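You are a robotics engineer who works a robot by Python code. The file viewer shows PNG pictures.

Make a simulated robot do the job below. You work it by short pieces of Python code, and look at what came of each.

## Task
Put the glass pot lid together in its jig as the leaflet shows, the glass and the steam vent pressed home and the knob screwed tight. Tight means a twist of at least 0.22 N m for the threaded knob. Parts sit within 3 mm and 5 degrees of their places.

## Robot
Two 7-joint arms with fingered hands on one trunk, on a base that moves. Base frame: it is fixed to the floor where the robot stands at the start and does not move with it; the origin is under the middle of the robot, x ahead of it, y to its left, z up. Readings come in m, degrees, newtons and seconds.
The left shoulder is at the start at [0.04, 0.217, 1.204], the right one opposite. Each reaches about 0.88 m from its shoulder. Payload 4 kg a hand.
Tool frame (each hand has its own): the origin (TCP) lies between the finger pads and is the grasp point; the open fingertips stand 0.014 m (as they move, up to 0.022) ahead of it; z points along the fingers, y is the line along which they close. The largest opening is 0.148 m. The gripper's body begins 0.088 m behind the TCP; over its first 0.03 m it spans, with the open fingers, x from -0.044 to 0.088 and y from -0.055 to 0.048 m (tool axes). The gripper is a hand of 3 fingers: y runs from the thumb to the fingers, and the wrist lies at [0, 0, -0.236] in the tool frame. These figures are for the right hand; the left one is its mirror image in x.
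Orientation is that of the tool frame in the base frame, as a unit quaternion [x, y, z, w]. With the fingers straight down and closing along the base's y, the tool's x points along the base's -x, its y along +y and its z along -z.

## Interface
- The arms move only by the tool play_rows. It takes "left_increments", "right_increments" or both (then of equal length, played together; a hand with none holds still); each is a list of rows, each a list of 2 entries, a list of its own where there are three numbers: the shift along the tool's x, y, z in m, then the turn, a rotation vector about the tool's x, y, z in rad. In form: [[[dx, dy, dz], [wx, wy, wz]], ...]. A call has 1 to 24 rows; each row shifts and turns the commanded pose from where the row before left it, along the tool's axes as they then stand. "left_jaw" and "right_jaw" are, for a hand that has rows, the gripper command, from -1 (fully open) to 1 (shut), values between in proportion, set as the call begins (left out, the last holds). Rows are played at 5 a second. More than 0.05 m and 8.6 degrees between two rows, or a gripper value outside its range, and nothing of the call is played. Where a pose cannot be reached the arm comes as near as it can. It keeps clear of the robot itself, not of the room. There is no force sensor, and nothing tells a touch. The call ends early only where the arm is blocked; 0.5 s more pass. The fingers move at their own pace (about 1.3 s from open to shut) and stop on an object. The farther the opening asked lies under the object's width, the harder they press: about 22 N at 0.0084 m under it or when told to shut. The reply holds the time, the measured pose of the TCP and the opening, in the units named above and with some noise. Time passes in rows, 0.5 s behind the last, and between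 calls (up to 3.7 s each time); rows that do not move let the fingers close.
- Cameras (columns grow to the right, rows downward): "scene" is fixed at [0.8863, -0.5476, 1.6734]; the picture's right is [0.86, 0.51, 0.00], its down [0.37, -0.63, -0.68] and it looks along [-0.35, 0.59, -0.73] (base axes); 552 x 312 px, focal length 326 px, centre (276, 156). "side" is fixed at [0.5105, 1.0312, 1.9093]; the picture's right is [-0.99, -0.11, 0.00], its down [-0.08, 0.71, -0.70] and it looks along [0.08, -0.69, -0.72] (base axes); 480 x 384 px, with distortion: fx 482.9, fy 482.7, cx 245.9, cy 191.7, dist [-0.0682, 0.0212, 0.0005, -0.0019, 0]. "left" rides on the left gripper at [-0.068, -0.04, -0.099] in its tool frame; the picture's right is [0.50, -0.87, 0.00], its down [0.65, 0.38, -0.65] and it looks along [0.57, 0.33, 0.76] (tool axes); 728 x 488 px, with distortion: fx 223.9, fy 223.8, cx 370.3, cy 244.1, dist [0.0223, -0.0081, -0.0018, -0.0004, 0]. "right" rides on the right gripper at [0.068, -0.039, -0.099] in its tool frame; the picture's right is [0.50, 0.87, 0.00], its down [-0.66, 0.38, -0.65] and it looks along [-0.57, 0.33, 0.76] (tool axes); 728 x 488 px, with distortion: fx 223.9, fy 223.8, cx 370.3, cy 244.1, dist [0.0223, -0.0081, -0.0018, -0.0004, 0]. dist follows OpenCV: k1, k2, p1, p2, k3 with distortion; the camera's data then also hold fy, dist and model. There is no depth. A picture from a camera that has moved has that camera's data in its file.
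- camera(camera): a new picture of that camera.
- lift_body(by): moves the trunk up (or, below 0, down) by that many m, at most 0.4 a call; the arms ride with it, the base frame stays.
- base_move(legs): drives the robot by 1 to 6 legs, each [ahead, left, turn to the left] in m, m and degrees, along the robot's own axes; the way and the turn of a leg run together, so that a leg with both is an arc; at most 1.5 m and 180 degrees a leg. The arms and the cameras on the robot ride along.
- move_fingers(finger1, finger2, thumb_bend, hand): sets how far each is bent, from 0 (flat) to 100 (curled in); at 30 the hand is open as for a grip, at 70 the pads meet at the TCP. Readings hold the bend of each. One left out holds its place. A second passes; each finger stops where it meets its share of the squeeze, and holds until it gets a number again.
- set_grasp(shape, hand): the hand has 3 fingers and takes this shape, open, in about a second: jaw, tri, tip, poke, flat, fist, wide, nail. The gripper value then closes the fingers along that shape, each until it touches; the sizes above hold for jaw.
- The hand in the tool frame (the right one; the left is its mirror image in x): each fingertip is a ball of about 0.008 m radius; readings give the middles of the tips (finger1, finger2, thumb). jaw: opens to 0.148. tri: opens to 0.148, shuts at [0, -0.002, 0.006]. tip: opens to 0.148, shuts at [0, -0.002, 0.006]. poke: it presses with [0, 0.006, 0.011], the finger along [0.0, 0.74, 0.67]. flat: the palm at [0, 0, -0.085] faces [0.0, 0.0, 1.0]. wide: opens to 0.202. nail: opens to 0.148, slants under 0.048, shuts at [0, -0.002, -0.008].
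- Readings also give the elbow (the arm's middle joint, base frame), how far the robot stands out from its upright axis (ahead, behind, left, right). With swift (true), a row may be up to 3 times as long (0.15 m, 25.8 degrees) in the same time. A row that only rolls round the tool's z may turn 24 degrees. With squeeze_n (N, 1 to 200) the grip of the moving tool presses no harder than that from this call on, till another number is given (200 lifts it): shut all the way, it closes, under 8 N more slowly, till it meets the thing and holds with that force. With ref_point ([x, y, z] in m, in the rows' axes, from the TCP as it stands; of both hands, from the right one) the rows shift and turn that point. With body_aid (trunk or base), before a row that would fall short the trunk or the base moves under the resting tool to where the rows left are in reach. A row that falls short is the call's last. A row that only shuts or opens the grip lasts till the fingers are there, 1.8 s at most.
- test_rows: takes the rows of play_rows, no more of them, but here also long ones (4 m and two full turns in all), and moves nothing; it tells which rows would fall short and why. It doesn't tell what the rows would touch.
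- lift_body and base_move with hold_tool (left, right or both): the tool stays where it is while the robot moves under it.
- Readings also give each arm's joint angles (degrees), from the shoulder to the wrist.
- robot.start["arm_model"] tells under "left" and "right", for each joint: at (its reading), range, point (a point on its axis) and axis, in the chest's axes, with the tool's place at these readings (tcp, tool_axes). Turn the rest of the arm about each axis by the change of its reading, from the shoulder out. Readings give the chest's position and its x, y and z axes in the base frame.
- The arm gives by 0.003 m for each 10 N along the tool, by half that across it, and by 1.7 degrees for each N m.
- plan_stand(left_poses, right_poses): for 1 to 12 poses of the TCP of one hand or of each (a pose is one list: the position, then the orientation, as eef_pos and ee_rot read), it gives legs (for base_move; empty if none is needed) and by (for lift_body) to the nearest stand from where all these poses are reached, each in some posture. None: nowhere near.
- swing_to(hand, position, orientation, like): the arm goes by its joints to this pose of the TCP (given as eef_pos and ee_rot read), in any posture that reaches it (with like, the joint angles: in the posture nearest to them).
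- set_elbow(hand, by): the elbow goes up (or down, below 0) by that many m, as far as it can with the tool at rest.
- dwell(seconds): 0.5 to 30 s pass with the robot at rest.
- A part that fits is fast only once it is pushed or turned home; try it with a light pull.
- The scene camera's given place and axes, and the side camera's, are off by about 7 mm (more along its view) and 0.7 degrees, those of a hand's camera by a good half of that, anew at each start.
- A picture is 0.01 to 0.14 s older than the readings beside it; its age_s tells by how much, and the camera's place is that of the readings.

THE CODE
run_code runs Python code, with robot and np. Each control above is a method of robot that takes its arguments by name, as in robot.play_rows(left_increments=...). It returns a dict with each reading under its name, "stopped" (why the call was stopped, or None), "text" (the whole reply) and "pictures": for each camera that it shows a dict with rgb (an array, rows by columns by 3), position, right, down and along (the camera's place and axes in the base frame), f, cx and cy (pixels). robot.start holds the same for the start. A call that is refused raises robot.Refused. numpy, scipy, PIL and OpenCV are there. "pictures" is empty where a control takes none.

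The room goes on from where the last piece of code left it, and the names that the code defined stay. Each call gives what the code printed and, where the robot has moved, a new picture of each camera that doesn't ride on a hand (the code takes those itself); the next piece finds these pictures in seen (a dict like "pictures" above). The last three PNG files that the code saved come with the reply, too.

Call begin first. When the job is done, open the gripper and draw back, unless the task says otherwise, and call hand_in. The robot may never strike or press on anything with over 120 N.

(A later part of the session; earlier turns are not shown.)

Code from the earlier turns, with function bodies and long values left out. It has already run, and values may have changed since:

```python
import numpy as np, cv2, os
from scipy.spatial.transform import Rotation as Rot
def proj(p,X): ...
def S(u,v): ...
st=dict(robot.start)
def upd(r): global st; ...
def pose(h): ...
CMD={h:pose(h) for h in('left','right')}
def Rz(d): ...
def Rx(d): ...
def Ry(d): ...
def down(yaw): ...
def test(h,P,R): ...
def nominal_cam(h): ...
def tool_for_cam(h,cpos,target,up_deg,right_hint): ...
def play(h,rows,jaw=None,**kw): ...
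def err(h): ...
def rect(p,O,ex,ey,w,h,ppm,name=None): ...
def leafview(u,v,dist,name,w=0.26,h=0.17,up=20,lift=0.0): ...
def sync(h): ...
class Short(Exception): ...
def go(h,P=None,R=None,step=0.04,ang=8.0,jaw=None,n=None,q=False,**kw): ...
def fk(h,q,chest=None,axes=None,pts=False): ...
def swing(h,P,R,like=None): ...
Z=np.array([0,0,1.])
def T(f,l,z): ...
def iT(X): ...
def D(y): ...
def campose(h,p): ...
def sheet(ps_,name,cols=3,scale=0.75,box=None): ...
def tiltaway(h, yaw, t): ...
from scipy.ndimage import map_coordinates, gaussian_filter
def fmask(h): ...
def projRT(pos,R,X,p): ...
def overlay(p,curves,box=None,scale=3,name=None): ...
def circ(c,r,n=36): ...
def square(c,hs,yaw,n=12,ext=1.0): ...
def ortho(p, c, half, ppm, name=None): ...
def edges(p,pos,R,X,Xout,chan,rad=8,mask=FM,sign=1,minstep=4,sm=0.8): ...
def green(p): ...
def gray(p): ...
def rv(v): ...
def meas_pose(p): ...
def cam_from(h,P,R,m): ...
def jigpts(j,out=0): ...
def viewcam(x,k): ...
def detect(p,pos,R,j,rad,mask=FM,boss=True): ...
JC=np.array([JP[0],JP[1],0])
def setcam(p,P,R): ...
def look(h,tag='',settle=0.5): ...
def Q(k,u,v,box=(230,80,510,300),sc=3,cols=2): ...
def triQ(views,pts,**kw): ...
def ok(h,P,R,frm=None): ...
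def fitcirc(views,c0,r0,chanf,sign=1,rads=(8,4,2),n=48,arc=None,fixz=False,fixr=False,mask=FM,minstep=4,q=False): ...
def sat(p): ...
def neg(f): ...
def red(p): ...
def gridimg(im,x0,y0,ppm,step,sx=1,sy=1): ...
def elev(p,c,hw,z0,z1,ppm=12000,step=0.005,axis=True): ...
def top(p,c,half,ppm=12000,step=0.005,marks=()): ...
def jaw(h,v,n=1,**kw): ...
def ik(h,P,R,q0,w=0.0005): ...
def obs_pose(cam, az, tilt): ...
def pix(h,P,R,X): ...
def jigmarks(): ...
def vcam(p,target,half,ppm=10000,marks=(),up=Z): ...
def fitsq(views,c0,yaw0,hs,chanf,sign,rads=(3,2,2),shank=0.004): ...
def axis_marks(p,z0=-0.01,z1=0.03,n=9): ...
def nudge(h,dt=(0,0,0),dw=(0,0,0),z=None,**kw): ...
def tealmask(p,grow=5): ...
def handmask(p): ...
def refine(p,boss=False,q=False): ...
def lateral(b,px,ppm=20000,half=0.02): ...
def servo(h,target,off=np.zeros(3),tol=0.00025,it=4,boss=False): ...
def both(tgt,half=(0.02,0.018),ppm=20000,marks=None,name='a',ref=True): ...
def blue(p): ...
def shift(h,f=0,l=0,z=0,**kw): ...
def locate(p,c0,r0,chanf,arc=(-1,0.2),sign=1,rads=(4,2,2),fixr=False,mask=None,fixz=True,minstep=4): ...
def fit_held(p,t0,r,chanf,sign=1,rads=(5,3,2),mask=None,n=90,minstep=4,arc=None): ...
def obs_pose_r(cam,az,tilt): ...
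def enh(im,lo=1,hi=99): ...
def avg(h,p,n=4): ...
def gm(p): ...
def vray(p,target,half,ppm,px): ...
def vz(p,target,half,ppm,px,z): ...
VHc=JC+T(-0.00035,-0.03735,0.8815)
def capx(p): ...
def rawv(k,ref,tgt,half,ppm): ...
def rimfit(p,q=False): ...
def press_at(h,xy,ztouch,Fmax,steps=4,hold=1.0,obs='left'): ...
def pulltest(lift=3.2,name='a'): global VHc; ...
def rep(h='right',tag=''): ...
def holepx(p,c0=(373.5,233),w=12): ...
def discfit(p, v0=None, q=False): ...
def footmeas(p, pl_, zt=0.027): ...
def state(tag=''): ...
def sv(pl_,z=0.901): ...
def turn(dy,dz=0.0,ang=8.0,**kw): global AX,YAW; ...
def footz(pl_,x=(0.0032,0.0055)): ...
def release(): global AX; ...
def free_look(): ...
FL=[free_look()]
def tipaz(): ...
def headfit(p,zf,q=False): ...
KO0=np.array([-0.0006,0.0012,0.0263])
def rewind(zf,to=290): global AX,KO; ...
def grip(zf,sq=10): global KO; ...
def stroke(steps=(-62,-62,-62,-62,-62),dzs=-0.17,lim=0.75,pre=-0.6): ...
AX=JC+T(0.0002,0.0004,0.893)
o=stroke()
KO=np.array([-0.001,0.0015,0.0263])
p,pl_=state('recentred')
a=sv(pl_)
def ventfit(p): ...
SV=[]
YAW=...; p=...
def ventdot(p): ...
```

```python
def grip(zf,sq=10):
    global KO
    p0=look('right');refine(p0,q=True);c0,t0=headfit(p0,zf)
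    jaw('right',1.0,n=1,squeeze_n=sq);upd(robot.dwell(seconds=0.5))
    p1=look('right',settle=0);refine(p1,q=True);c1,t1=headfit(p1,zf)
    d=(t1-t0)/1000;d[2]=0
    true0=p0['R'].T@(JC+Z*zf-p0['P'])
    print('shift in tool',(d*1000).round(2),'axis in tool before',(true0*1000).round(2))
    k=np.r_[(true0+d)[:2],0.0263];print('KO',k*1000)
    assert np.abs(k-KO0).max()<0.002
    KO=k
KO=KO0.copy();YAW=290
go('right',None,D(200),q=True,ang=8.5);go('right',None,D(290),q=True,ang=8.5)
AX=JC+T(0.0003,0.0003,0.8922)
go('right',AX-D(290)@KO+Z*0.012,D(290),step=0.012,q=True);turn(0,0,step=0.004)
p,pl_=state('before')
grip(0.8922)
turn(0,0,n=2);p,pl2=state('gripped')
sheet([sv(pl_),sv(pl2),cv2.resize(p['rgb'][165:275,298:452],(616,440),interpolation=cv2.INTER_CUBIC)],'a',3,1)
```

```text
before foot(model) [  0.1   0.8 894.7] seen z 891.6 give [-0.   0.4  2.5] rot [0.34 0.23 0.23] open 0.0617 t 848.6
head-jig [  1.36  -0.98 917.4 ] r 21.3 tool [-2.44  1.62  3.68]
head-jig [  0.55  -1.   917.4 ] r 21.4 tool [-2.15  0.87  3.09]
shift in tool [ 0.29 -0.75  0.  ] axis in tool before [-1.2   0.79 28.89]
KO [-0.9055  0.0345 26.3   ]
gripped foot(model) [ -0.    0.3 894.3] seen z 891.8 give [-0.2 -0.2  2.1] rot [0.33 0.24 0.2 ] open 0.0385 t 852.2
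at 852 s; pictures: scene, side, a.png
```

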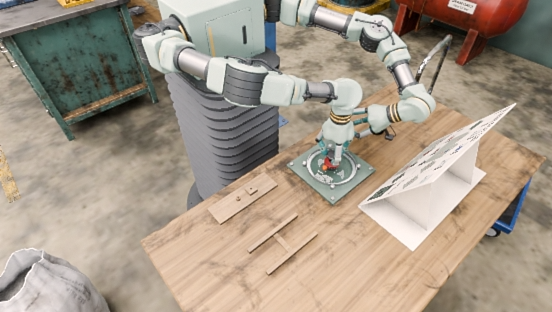

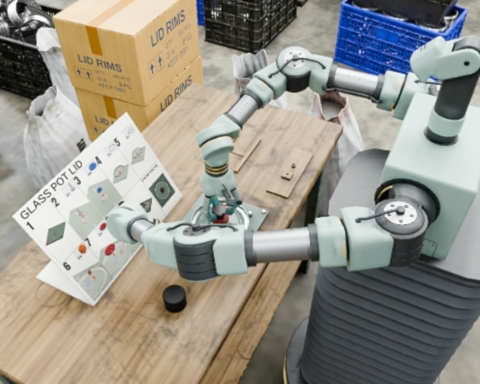

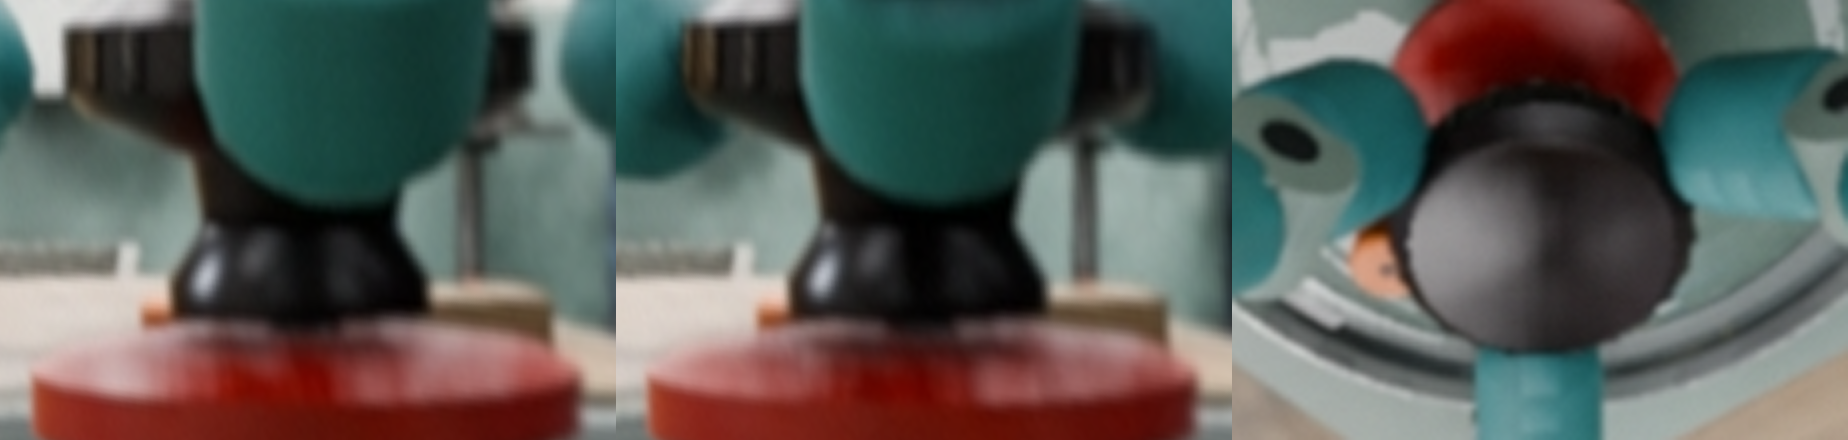

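```python
def ventx(pl_):
    # left edge of the vent in the side view, mm (right positive), and the table's far block edge as reference
    ppm=20000;im=vcam(pl_,JC+[0,0,0.8925],(0.03,0.004),ppm).astype(float)
    o=(im[...,0]-im[...,2])[55:85].mean(0);s=gaussian_filter(o,2);seg=s[200:420];k=np.argmax(np.gradient(seg))+200
    g=gaussian_filter(im[55:85].mean((0,2)),2);k2=np.argmax(np.gradient(g[950:1150]))+950
    return round((k-600)/20,2),round((k2-600)/20,2)
print(ventx(pl2))
def stroke(steps,dzs,lim=0.75,pre=-0.4):
    turn(0,pre,n=1);out=[]
    for s in steps:
        turn(s,dzs*abs(s)/360);p,pl_=state(str(YAW));out.append((p,pl_));vx=ventx(pl_);print('      tips az',tipaz(),'vent',vx)
        er=np.degrees(Rot.from_matrix(p['R']@CMD['right'][1].T).as_rotvec())
        if er[2]>lim: print('resists');break
        if vx[0]>-12.5: print('vent moved');break
    return out
o=stroke([-45]*4,-1.0)
sheet([sv(b) for a,b in o],'a',3,1)
```

```text
(np.float64(-15.1), np.float64(22.1))
245 foot(model) [  0.6   0.2 894. ] seen z 891.2 give [ 0.3 -0.3  2.3] rot [ 0.48 -0.14  0.11] open 0.0385 t 854.9
      tips az [-0.4 -0.3 -0.6] vent (np.float64(-15.25), np.float64(22.3))
200 foot(model) [  0.8   0.2 894.1] seen z 891.4 give [ 0.4 -0.2  2.5] rot [ 0.27 -0.27  0.25] open 0.0384 t 857.1
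      tips az [-0.4 -0.1 -0.6] vent (np.float64(-15.25), np.float64(22.5))
155 foot(model) [  1.    0.1 893.8] seen z 891.2 give [ 0.7 -0.4  2.4] rot [ 0.38 -0.08  0.08] open 0.0384 t 859.3
      tips az [-0.4 -0.1  0.6] vent (np.float64(-15.25), np.float64(22.25))
110 foot(model) [  1.2   0.1 894.1] seen z 891.3 give [ 0.8 -0.3  2.8] rot [ 0.19 -0.13  0.14] open 0.038 t 861.8
      tips az [-0.6  0.8  0.9] vent (np.float64(-15.3), np.float64(22.7))
at 862 s; pictures: scene, side, a.png
```

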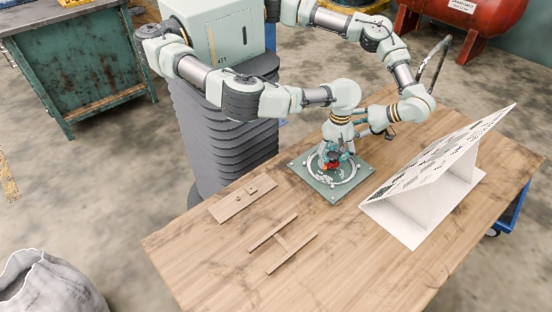

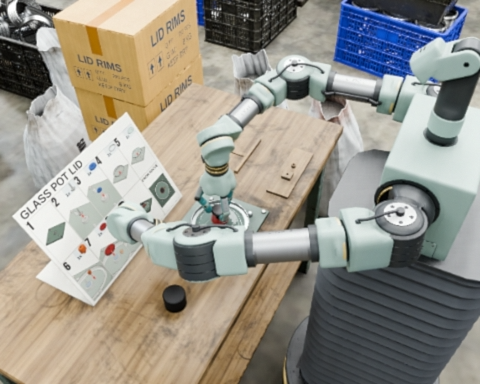

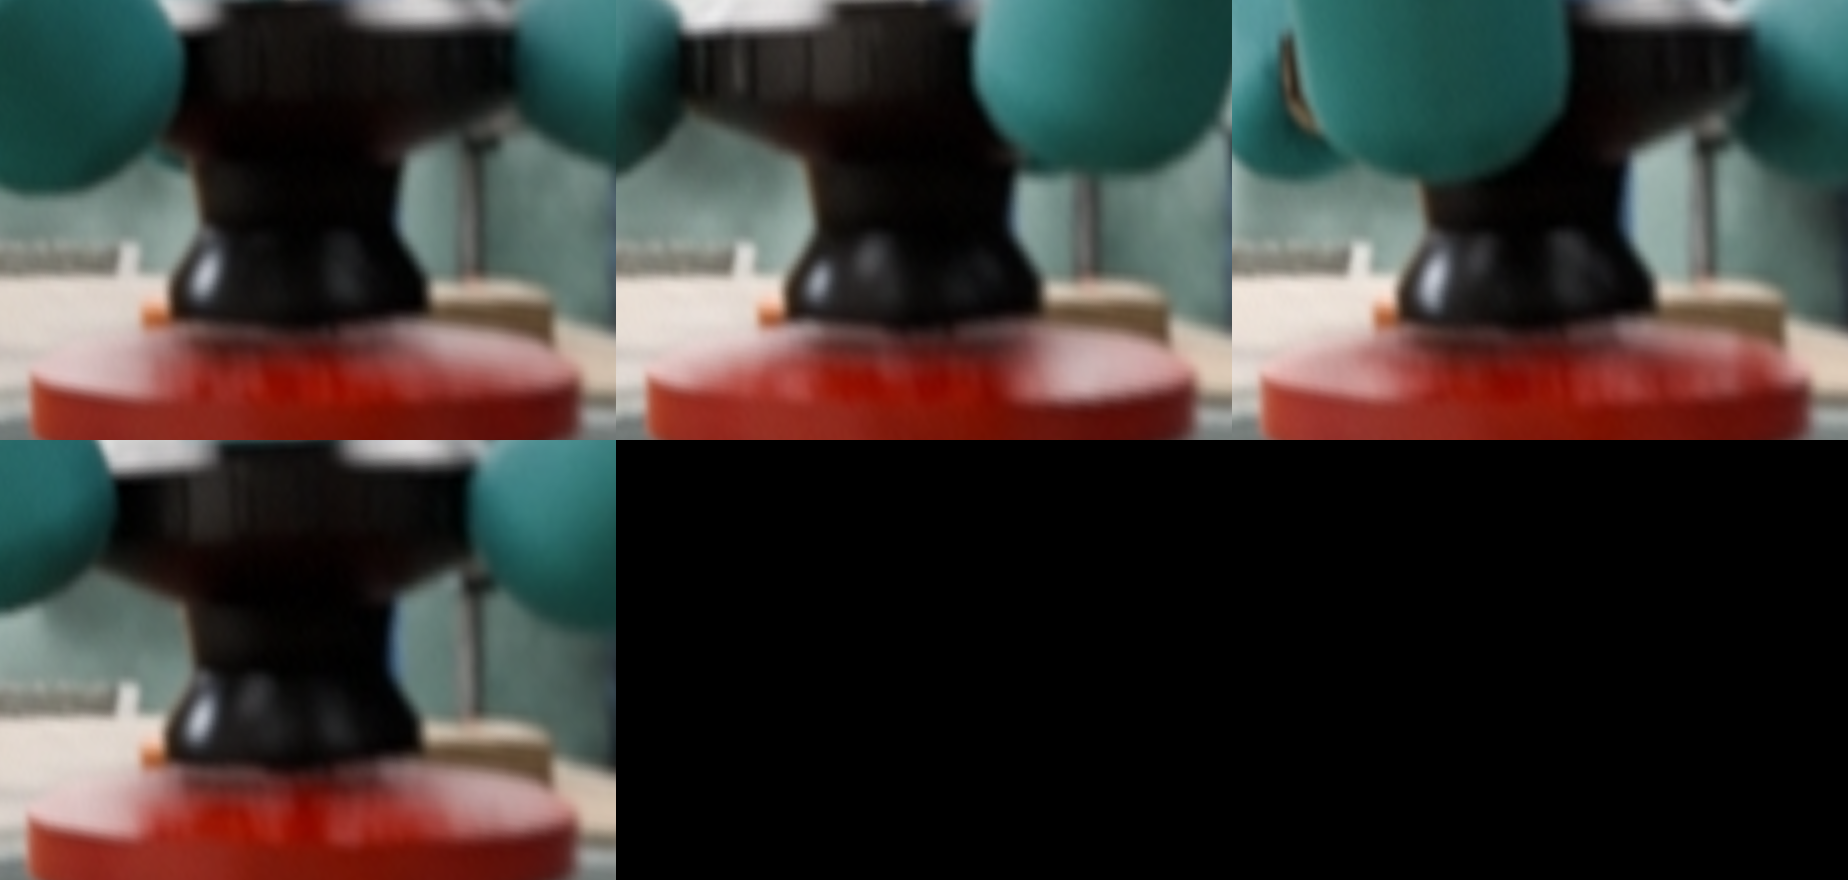

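```python
turn(0,0.6,n=1);jaw('right',-0.14,n=3)
FL.append(free_look());print('free',footz(FL[-1]),ventx(FL[-1]))
YAW=61
go('right',[JC[0],JC[1],0.915],D(YAW),q=True)
p=rep(tag='up');refine(p);bias=p['P']-CMD['right'][0]
go('right',np.array([JC[0],JC[1],0.899])-bias,step=0.005,q=True)
for i in range(6):
    p=look('right');refine(p,q=True);e=(p['P']-CMD['right'][0]-bias)*1000;print('z',p['P'][2].round(4),'give',iT(e).round(1),st['right_fingertips'])
    if e[2]>1.0 or i==5: break
    shift('right',z=-1.3,n=1)
ventfit(p)
pl_=look('left',settle=0)
sheet([vcam(pl_,JC+[0,0,0.885],(0.06,0.035),7500),vcam(p,JC+[0,0,0.885],(0.06,0.035),7500)],'a',2,1)
```

```text
frame diff 3.7654326547769172
free 0.89075 (np.float64(-15.3), np.float64(22.25))
up z 0.9186 cmd 0.915 open 0.0832 r [49.8 49.7 50.2] tz [6.3 6.5 6.7] ball z [0.9121 0.9123 0.9118] t 867.6
refine n [ 9 14  8  0] med 0.25 d [ 0.2  0.3 -0.2  0.7  0.   0.1] tcp-jig mm [  0.9   -0.05 918.37] vs cmd [ 0.9 -0.1  3.4]
z 0.8989 give [-0.2  0.1 -0.1] [[0.0428, 0.0254, 0.0063], [-0.0431, 0.0247, 0.0065], [0.0001, -0.0502, 0.0067]]
z 0.8976 give [-0.7 -0.1 -0.1] [[0.0428, 0.0254, 0.0063], [-0.0431, 0.0247, 0.0065], [0.0001, -0.0502, 0.0067]]
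z 0.8962 give [ 0.1  0.2 -0.2] [[0.0428, 0.0254, 0.0063], [-0.0431, 0.0247, 0.0065], [0.0001, -0.0502, 0.0067]]
z 0.8951 give [-0.3 -0.5 -0. ] [[0.0428, 0.0254, 0.0063], [-0.0431, 0.0247, 0.0065], [0.0001, -0.0502, 0.0067]]
z 0.8941 give [-0.7 -0.3  0.3] [[0.0441, 0.0252, 0.0055], [-0.044, 0.0245, 0.0059], [0.0001, -0.0502, 0.0067]]
z 0.8942 give [-1.  -0.2  1.7] [[0.0441, 0.0255, 0.0057], [-0.044, 0.0245, 0.0059], [-0.0002, -0.0513, 0.006]]
vent [  2.5 -37.1 891. ] r 7.2 az -86.1
at 874 s; pictures: scene, side, a.png
```

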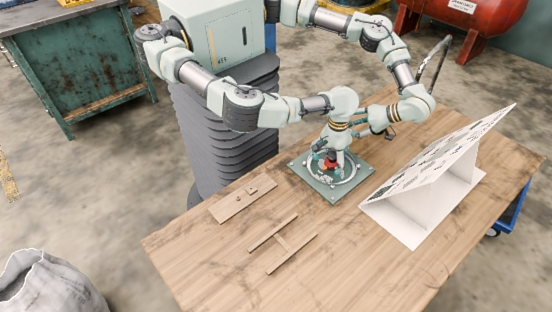

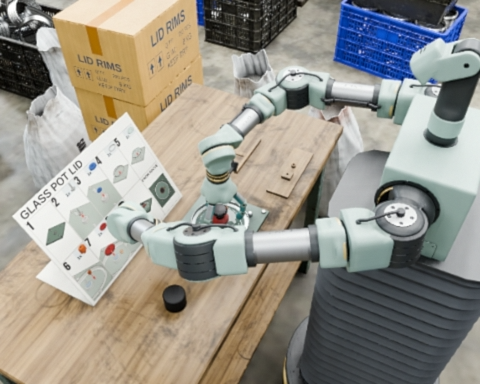

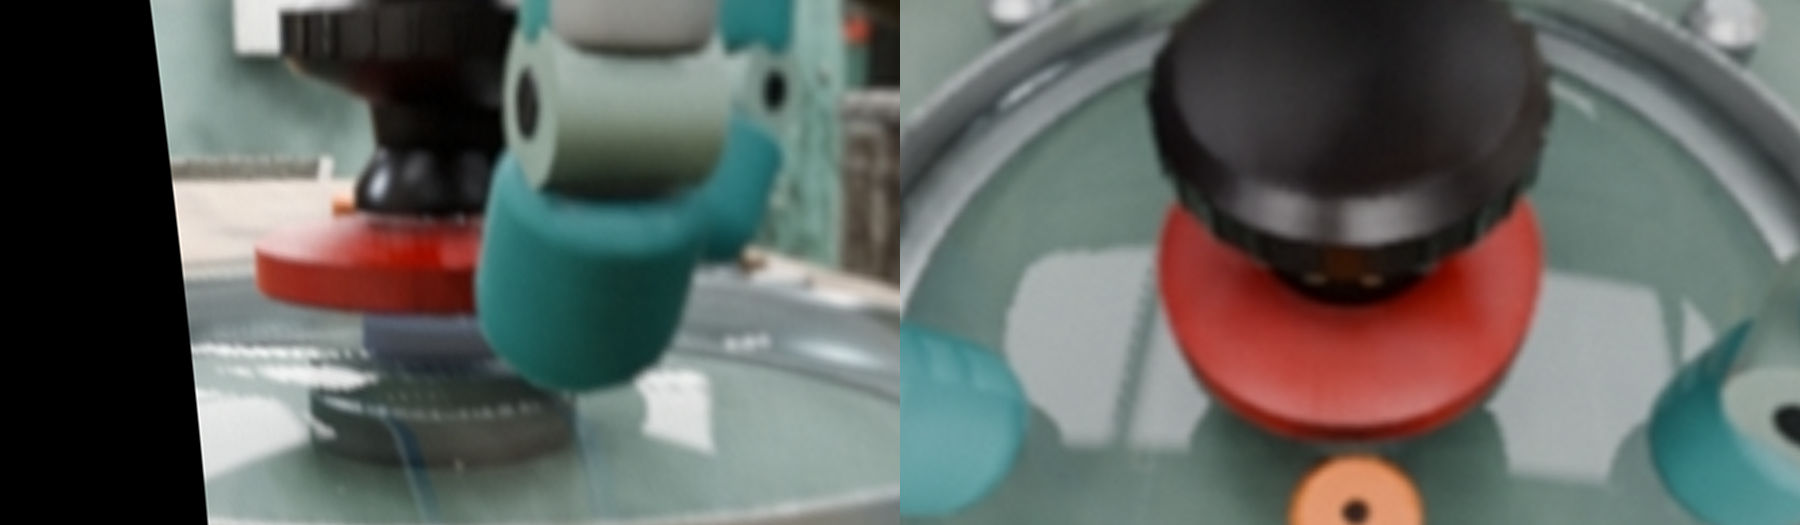

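```python
YAW-=3.0;go('right',None,D(YAW),n=4,q=True)
p=look('right');refine(p,q=True);ventfit(p);print(rimfit(p),tipaz(),ventx(look('left',settle=0)))
sheet([ventdot(p)],'a',1,1)
```

```text
vent [  2.5 -36.9 891. ] r 7.2 az -86.1
(array([0.64, 0.31]), array([0.49, 0.03])) [-0.1 -0.7 -0.7] (np.float64(-15.6), np.float64(26.65))
at 876 s; pictures: scene, side, a.png
```

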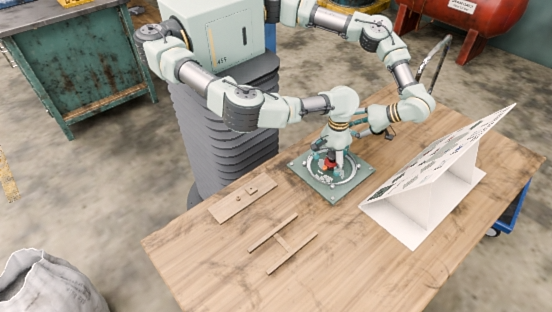

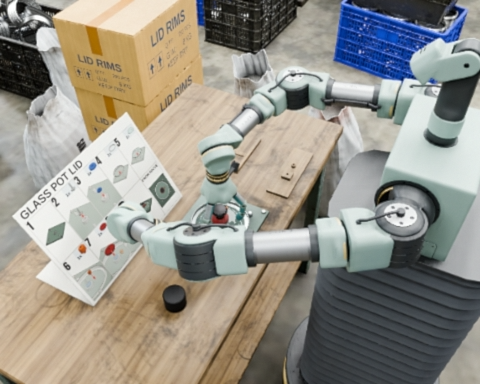

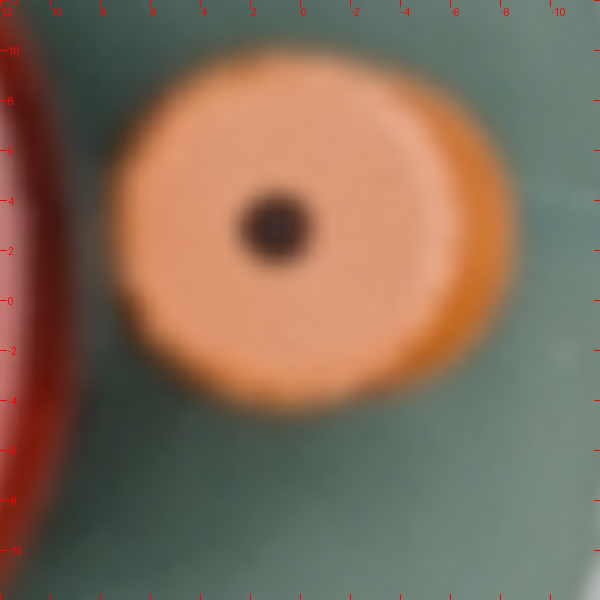

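```python
for i in range(2):
    YAW-=3.0;go('right',None,D(YAW),n=4,q=True)
    p=look('right');refine(p,q=True);c,r=ventfit(p);er=np.degrees(Rot.from_matrix(p['R']@CMD['right'][1].T).as_rotvec())
    print(rimfit(p),tipaz(),ventx(look('left',settle=0)),er.round(2),p['P'][2])
    if iT(c-JC)[0]<0.0018: break
```

```text
vent [  2.6 -37.3 891. ] r 7.2 az -86.0
(array([0.68, 0.04]), array([ 0.46, -0.27])) [0.7 0.1 0.9] (np.float64(-15.55), np.float64(27.25)) [0.5  0.23 0.26] 0.8941212389289941
vent [  2.5 -37.4 891. ] r 7.2 az -86.2
(array([ 0.6 , -0.11]), array([ 0.39, -0.44])) [-1.   0.9  0. ] (np.float64(-15.6), np.float64(22.1)) [0.6  0.14 0.58] 0.8940314435780699
at 880 s; pictures: scene, side
```

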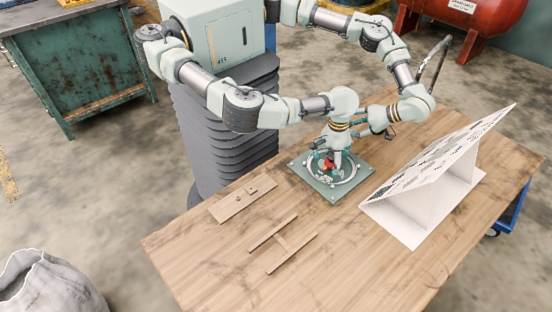

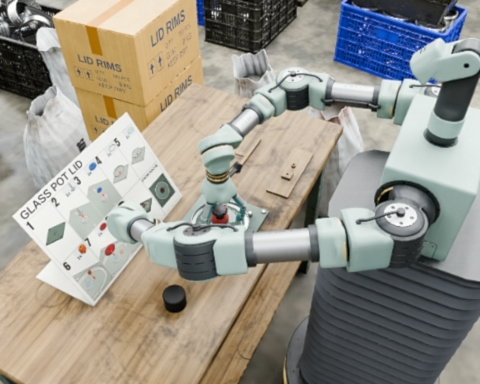

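```python
shift('right',z=8,step=0.004)
YAW=40;go('right',None,D(YAW),q=True);jaw('right',0.17,n=3)
p=rep(tag='hover');refine(p);bias=p['P']-CMD['right'][0]
go('right',np.array([JC[0],JC[1],0.8972])-bias,step=0.003,q=True)
p=rep(tag='low');refine(p);ventfit(p)
tp=iT((p['P']+np.array(st['right_fingertips'])@p['R'].T-JC).T).T if False else np.array([iT(p['P']+p['R']@np.array(t)-JC) for t in st['right_fingertips']]);print((tp*1000).round(1))
sheet([top(p,JC+T(0,-0.025,0.891),0.04,ppm=10000,step=0.01),vcam(p,JC+T(0,-0.03,0.888),(0.04,0.04),10000)],'a',2,1)
```

```text
hover z 0.9006 cmd 0.8971 open 0.0612 r [37.8 39.2 39.1] tz [6.2 5.5 5.5] ball z [0.8945 0.8952 0.8948] t 883.7
refine n [4 9 9 7] med 0.27 d [-0.1 -0.1  0.1  0.6  0.  -0.4] tcp-jig mm [ -1.23  -0.68 900.62] vs cmd [-0.3 -0.7  3.5]
low z 0.8978 cmd 0.8937 open 0.0612 r [37.8 39.2 39.1] tz [6.2 5.5 5.5] ball z [0.8917 0.8924 0.8921] t 885.1
refine n [5 9 9 6] med 0.16 d [-0.   0.1 -0.6  0.8  0.  -0.6] tcp-jig mm [  0.12   0.61 897.19] vs cmd [-0.2 -0.1  3.5]
vent [  2.2 -37.2 891. ] r 7.2 az -86.7
[[-37.2  -5.9 891.1]
 [ 13.7  37.4 891.8]
 [ 25.1 -29.4 891.5]]
at 885 s; pictures: scene, side, a.png
```

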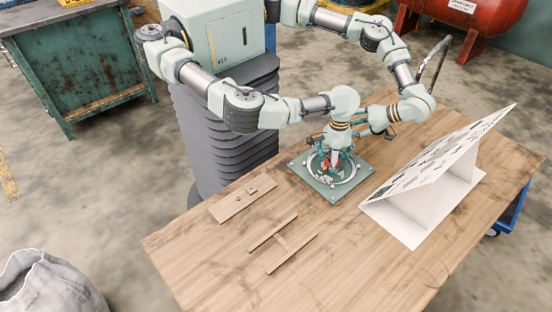

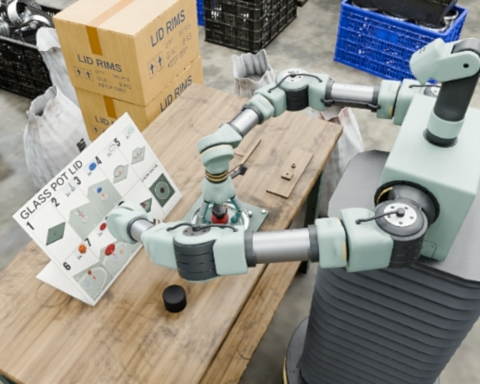

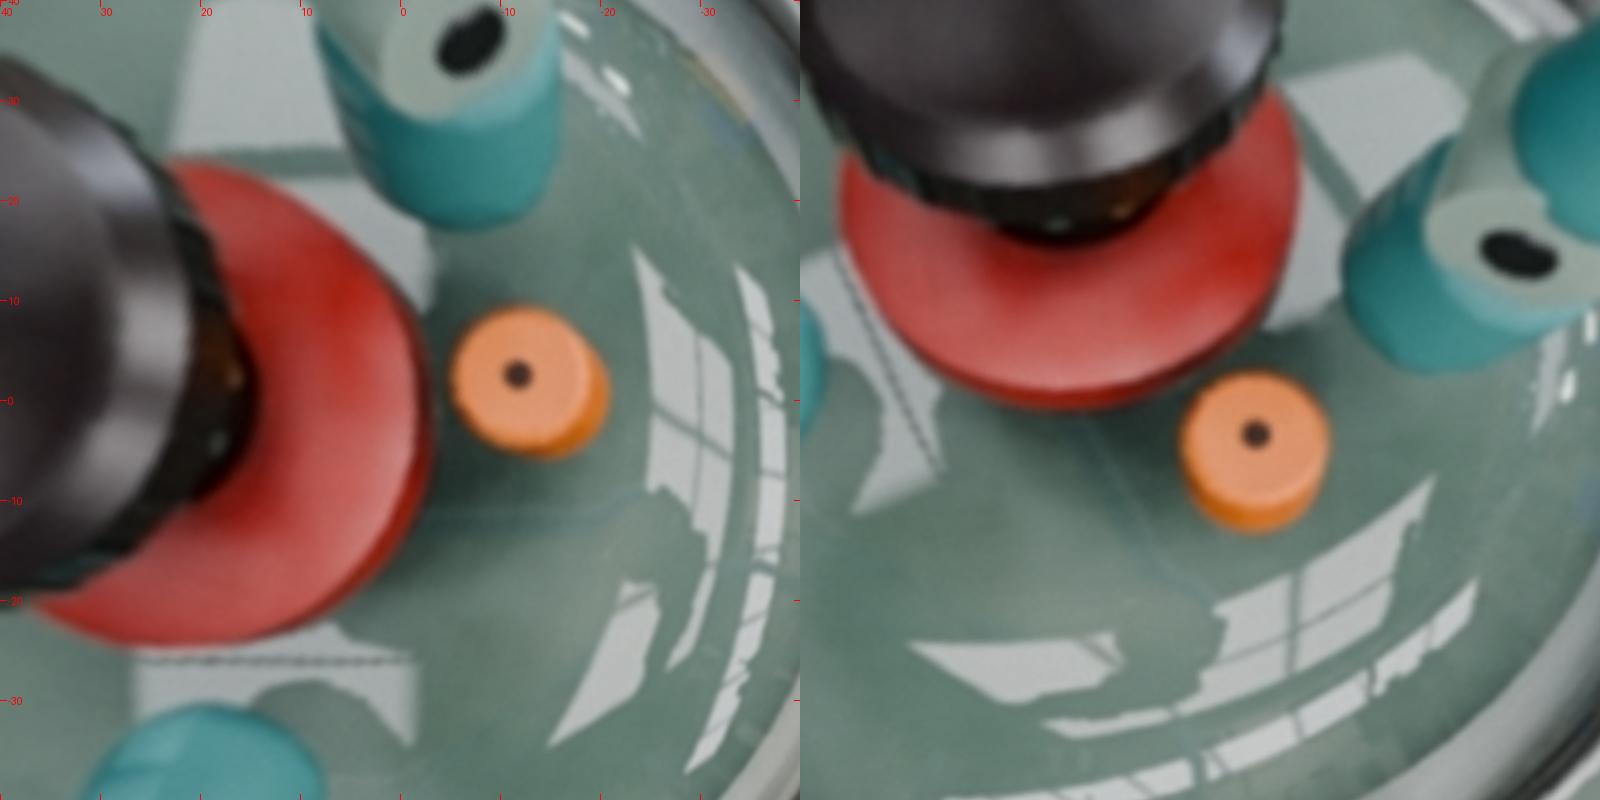

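```python
def dotfit(p):
    # dark dot in the middle of the vent cap, table mm relative to the jig
    c=JC+T(0.001,-0.037,0.8905);ppm=20000;half=0.006
    im=ortho(p,c,half,ppm).astype(float)[...,0];s=gaussian_filter(im,8);yy,xx=np.mgrid[:im.shape[0],:im.shape[1]]
    s[np.hypot(yy-120,xx-120)>85]=255;i,j=np.unravel_index(np.argmin(s),s.shape)
    return np.array([1+(120-i)/20,-37+(120-j)/20]).round(2)
print(dotfit(p))
for d in (10,2,2,1.5,1.5,1.5,1.5,1.5):
    YAW-=d;go('right',None,D(YAW),ang=1.5 if d>3 else 0.7,q=True)
    p=look('right');refine(p,q=True);vd=dotfit(p);a,b=rimfit(p);rc=(a+b)/2
    er=np.degrees(Rot.from_matrix(p['R']@CMD['right'][1].T).as_rotvec())
    ang=np.degrees(np.arctan2(vd[0]-rc[0],37))
    print(YAW,'vent',vd,'rim',rc,'angle',ang.round(1),tipaz(),er.round(2),'z',p['P'][2].round(4))
    if ang<1.2 or vd[0]<-0.3 or er[2]>1.2: break
sheet([top(p,JC+T(0,-0.025,0.891),0.04,ppm=10000,step=0.01),vcam(p,JC+T(0,-0.03,0.888),(0.04,0.04),10000)],'a',2,1)
```

```text
[  2.65 -36.65]
30 vent [  2.95 -36.5 ] rim [ 0.31 -0.12] angle 4.1 [0.5 0.7 0.6] [0.41 0.28 0.22] z 0.8975
28 vent [  2.9  -36.65] rim [ 0.235 -0.165] angle 4.1 [0.5 0.7 0.6] [ 0.62 -0.06  0.23] z 0.8976
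26 vent [  2.9 -36.6] rim [ 0.205 -0.155] angle 4.2 [0.5 0.7 0.6] [0.51 0.08 0.23] z 0.8969
24.5 vent [  3.1  -36.65] rim [ 0.275 -0.16 ] angle 4.4 [-0.5  0.7  0.6] [0.14 0.15 0.1 ] z 0.8971
23.0 vent [  2.85 -36.75] rim [ 0.14 -0.2 ] angle 4.2 [0.4 0.7 0.6] [ 0.27 -0.05  0.21] z 0.8969
21.5 vent [  2.05 -36.9 ] rim [-0.57 -0.42] angle 4.1 [0.4 0.7 0.6] [0.18 0.22 0.29] z 0.8972
20.0 vent [  1.55 -36.9 ] rim [-0.935 -0.37 ] angle 3.8 [0.4 0.7 0.6] [0.05 0.18 0.24] z 0.8974
18.5 vent [  1.35 -36.95] rim [-0.995 -0.39 ] angle 3.6 [0.4 0.7 0.6] [ 0.13 -0.18  0.33] z 0.8972
at 897 s; pictures: scene, side, a.png
```

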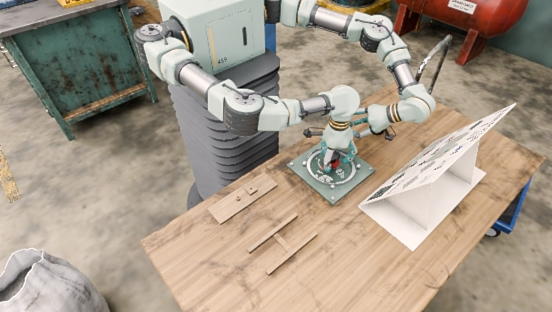

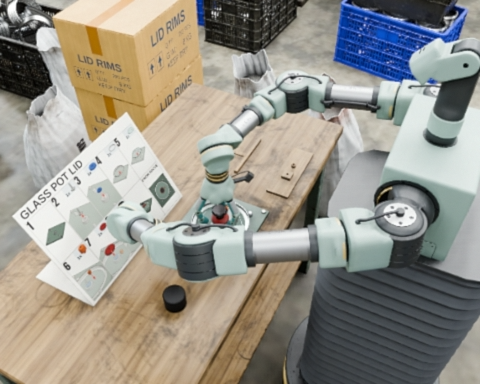

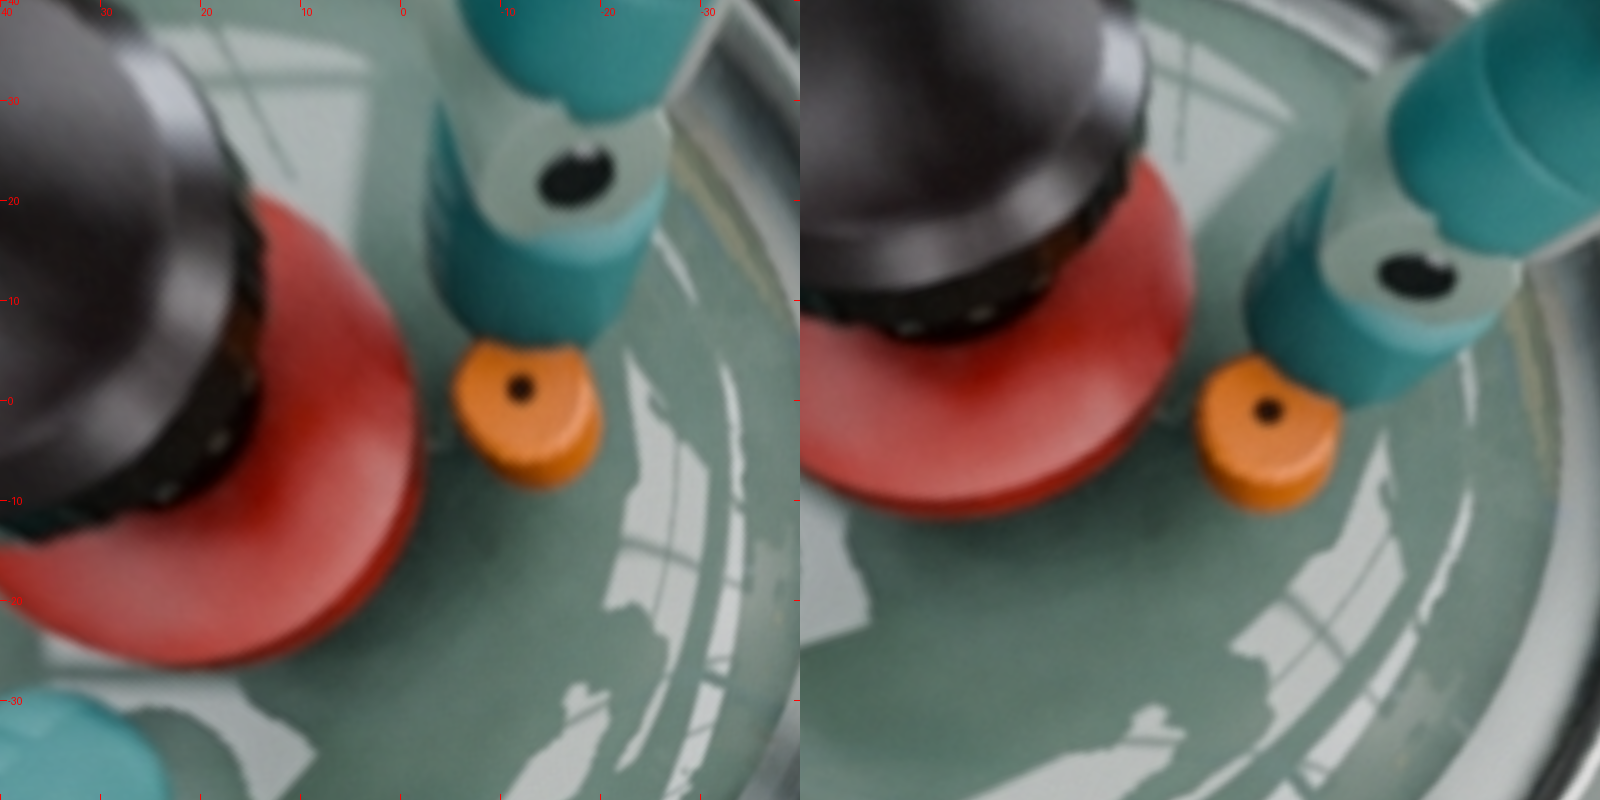

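```python
for d in [1.2]*7:
    YAW-=d;go('right',None,D(YAW),ang=0.6,q=True)
    p=look('right');refine(p,q=True);vd=dotfit(p);a,b=rimfit(p);rc=(a+b)/2
    er=np.degrees(Rot.from_matrix(p['R']@CMD['right'][1].T).as_rotvec())
    ang=np.degrees(np.arctan2(vd[0]-rc[0],37))
    print(round(YAW,1),'vent',vd,'rim',rc,'angle',ang.round(1),tipaz(),er.round(2),'give',(iT(p['P']-CMD['right'][0]-bias)*1000).round(1))
    if ang<1.4 or vd[0]<-0.3 or er[2]>0.95: break
sheet([top(p,JC+T(0,-0.025,0.891),0.04,ppm=10000,step=0.01),vcam(p,JC+T(0,-0.03,0.888),(0.04,0.04),10000)],'a',2,1)
```

```text
17.3 vent [ -1.2 -36.7] rim [-0.975 -0.31 ] angle -0.3 [ 1.9  0.7 -1. ] [-0.07  0.02  0.32] give [ 0.1  0.5 -0. ]
at 899 s; pictures: scene, side, a.png
```

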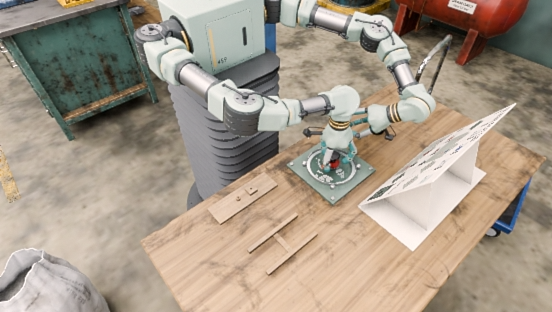

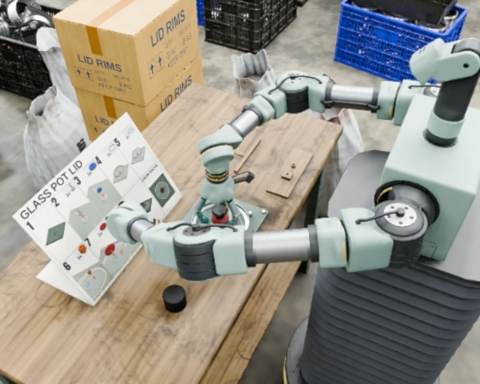

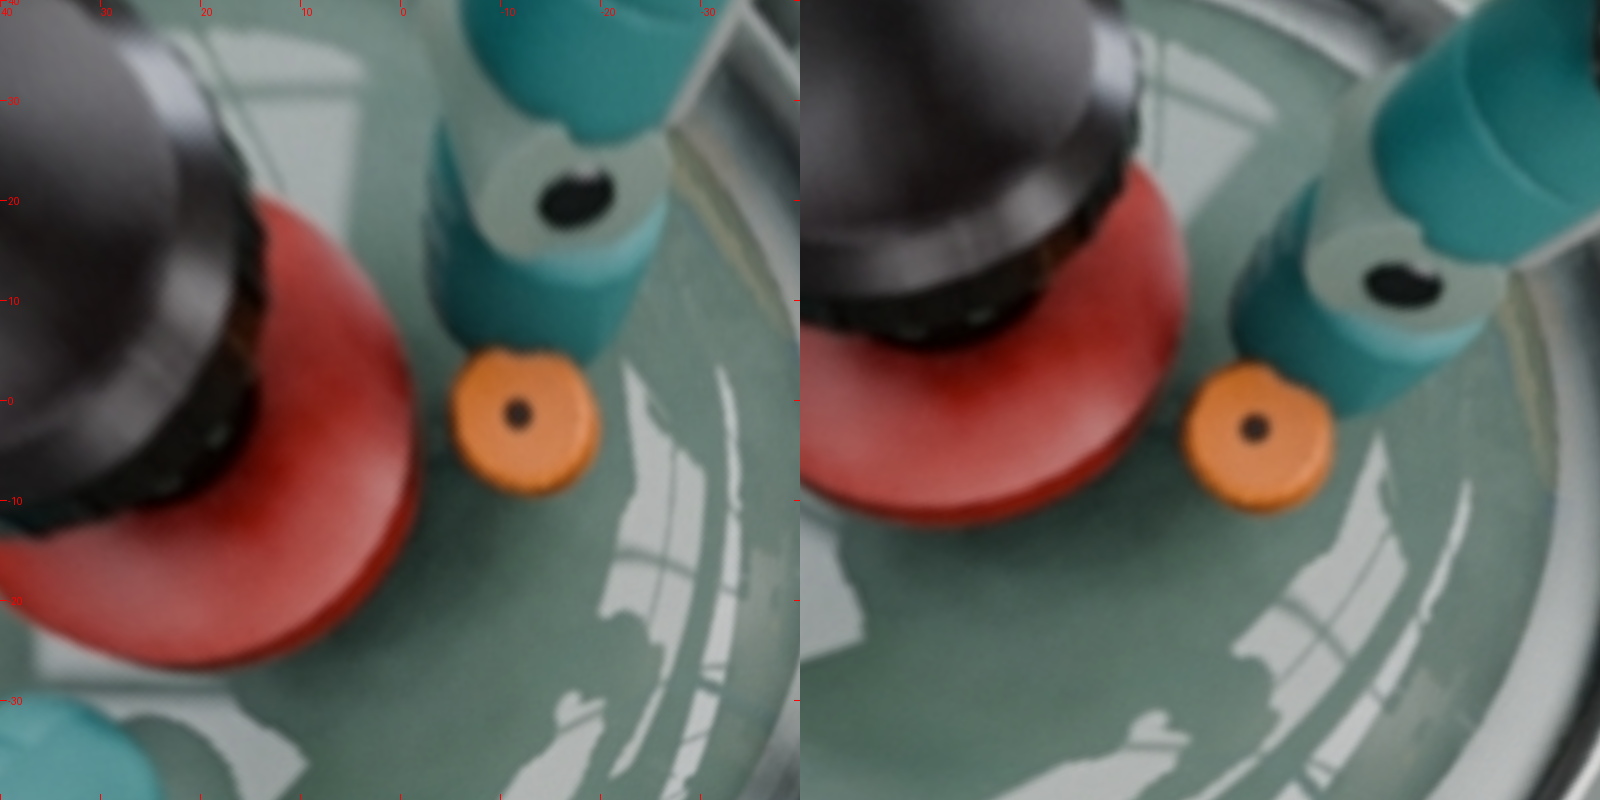

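```python
YAW+=14;go('right',None,D(YAW),ang=1.5,q=True)
p=look('right');refine(p,q=True);vd=dotfit(p);a,b=rimfit(p);print(vd,a,b)
pl_=look('left',settle=0);print(ventx(pl_))
sheet([top(p,JC+T(0,-0.03,0.891),0.025,ppm=14000,step=0.01),vcam(pl_,JC+T(0,-0.037,0.888),(0.025,0.025),14000)],'a',2,1)
```

```text
[  0.7  -37.25] [-0.86 -0.3 ] [-0.98 -0.49]
(np.float64(-9.1), np.float64(21.95))
at 902 s; pictures: scene, side, a.png
```

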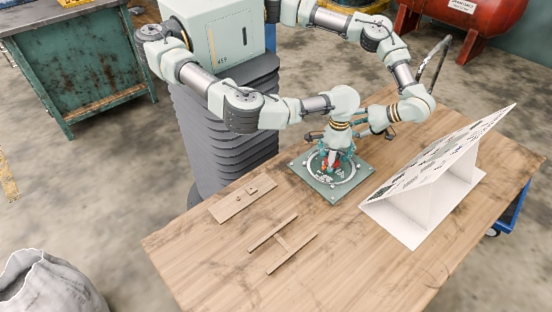

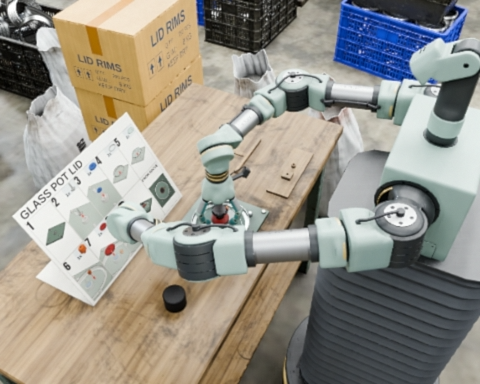

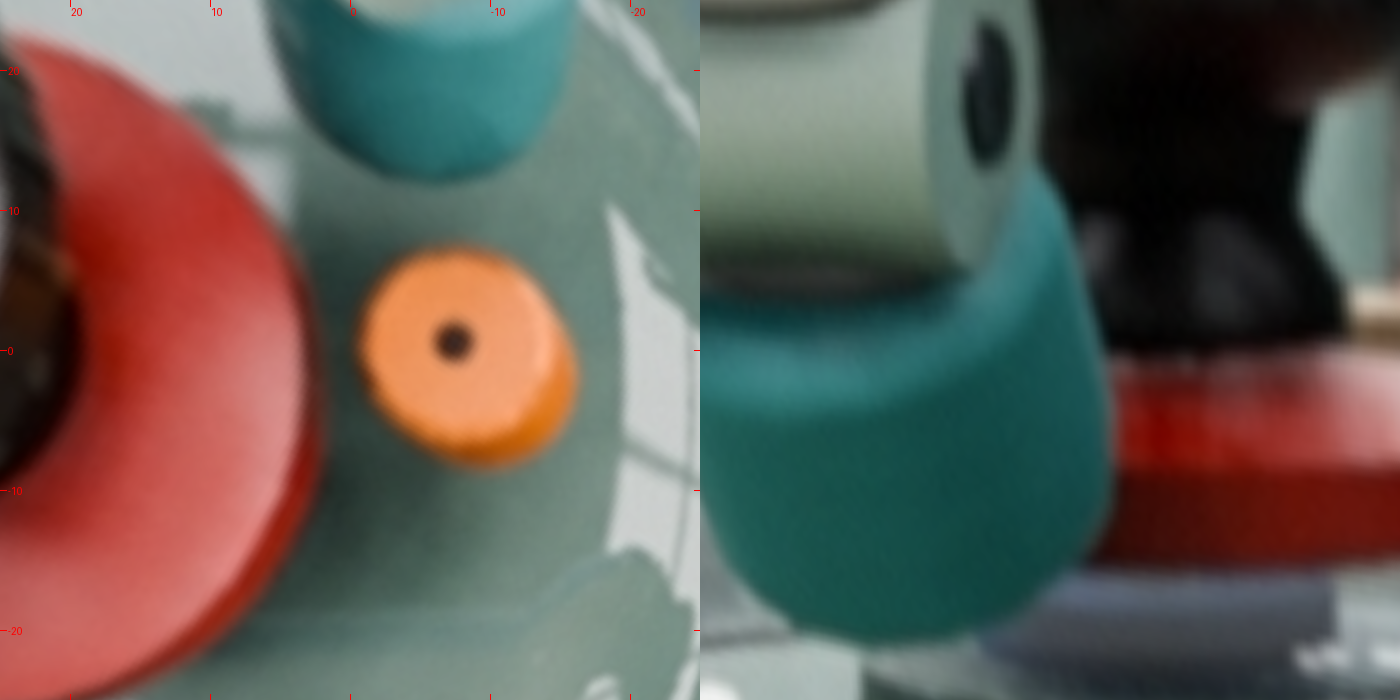

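```python
go('right',CMD['right'][0]+Z*0.025,step=0.006,q=True)
YAW=-20;go('right',None,D(YAW),q=True)
p=look('right');refine(p);b=p['P']-CMD['right'][0]
CMD['right']=(CMD['right'][0]+Z*b[2],CMD['right'][1])
KO=KO0.copy();AX=JC+T(0.0001,0.0003,0.8925);turn(0,0,step=0.004)
p,pl_=state('before');grip(0.8908);turn(0,0,n=2)
p,pA=state('gripped');avg('left',pA,3);qA=p
turn(0,2.6,n=4);p,pB=state('lifted');avg('left',pB,3);qB=p
turn(0,-2.6,n=4);p,pC=state('down');avg('left',pC,3)
def big(k): return k['rgb'].astype(float)
print(proj(pA,np.array([JC+Z*0.89,JC+T(0,0.08,0.875),JC+T(-0.08,0,0.875)])))
ims=[rawv(k,pA,JC+T(-0.02,0.02,0.878),(0.06,0.022),14000) for k in (pA,pB,pC)]
for im in ims: im[::40,::3]=(255,0,255)
sheet(ims,'a',1,1)
```

```text
refine n [11  5  0 10] med 0.28 d [ 0.2  0.6 -0.   0.5 -0.2 -0.3] tcp-jig mm [  0.05   0.87 921.52] vs cmd [-0.3  0.1  2.8]
before foot(model) [ -0.6   0.6 893.3] seen z 890.7 give [-0.7  0.2  0.8] rot [0.3  0.07 0.34] open 0.0612 t 906.7
head-jig [  2.46   0.77 916.  ] r 21.5 tool [-3.4   2.38  3.69]
head-jig [  3.17   1.17 916.  ] r 21.5 tool [-3.97  3.22  3.51]
shift in tool [-0.57  0.83  0.  ] axis in tool before [-1.45  0.74 28.89]
KO [-2.02    1.5727 26.3   ]
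gripped foot(model) [ -0.1   0.5 893.2] seen z 890.8 give [-0.1  0.   0.7] rot [0.27 0.09 0.3 ] open 0.036 t 910.7
frame diff 15.22000258962349
lifted foot(model) [  0.3   0.7 895.1] seen z 892.2 give [0.3 0.3 0. ] rot [0.35 0.14 0.39] open 0.0353 t 912.5
frame diff 6.02430023869573
down foot(model) [ -0.2  -0.1 892.8] seen z 890.9 give [-0.2 -0.6  0.3] rot [0.35 0.08 0.33] open 0.0366 t 914.0
frame diff 10.524168880982405
[[618.467  179.5932]
 [560.1167 126.2832]
 [489.6531 175.8111]]
at 914 s; pictures: scene, side, a.png
```

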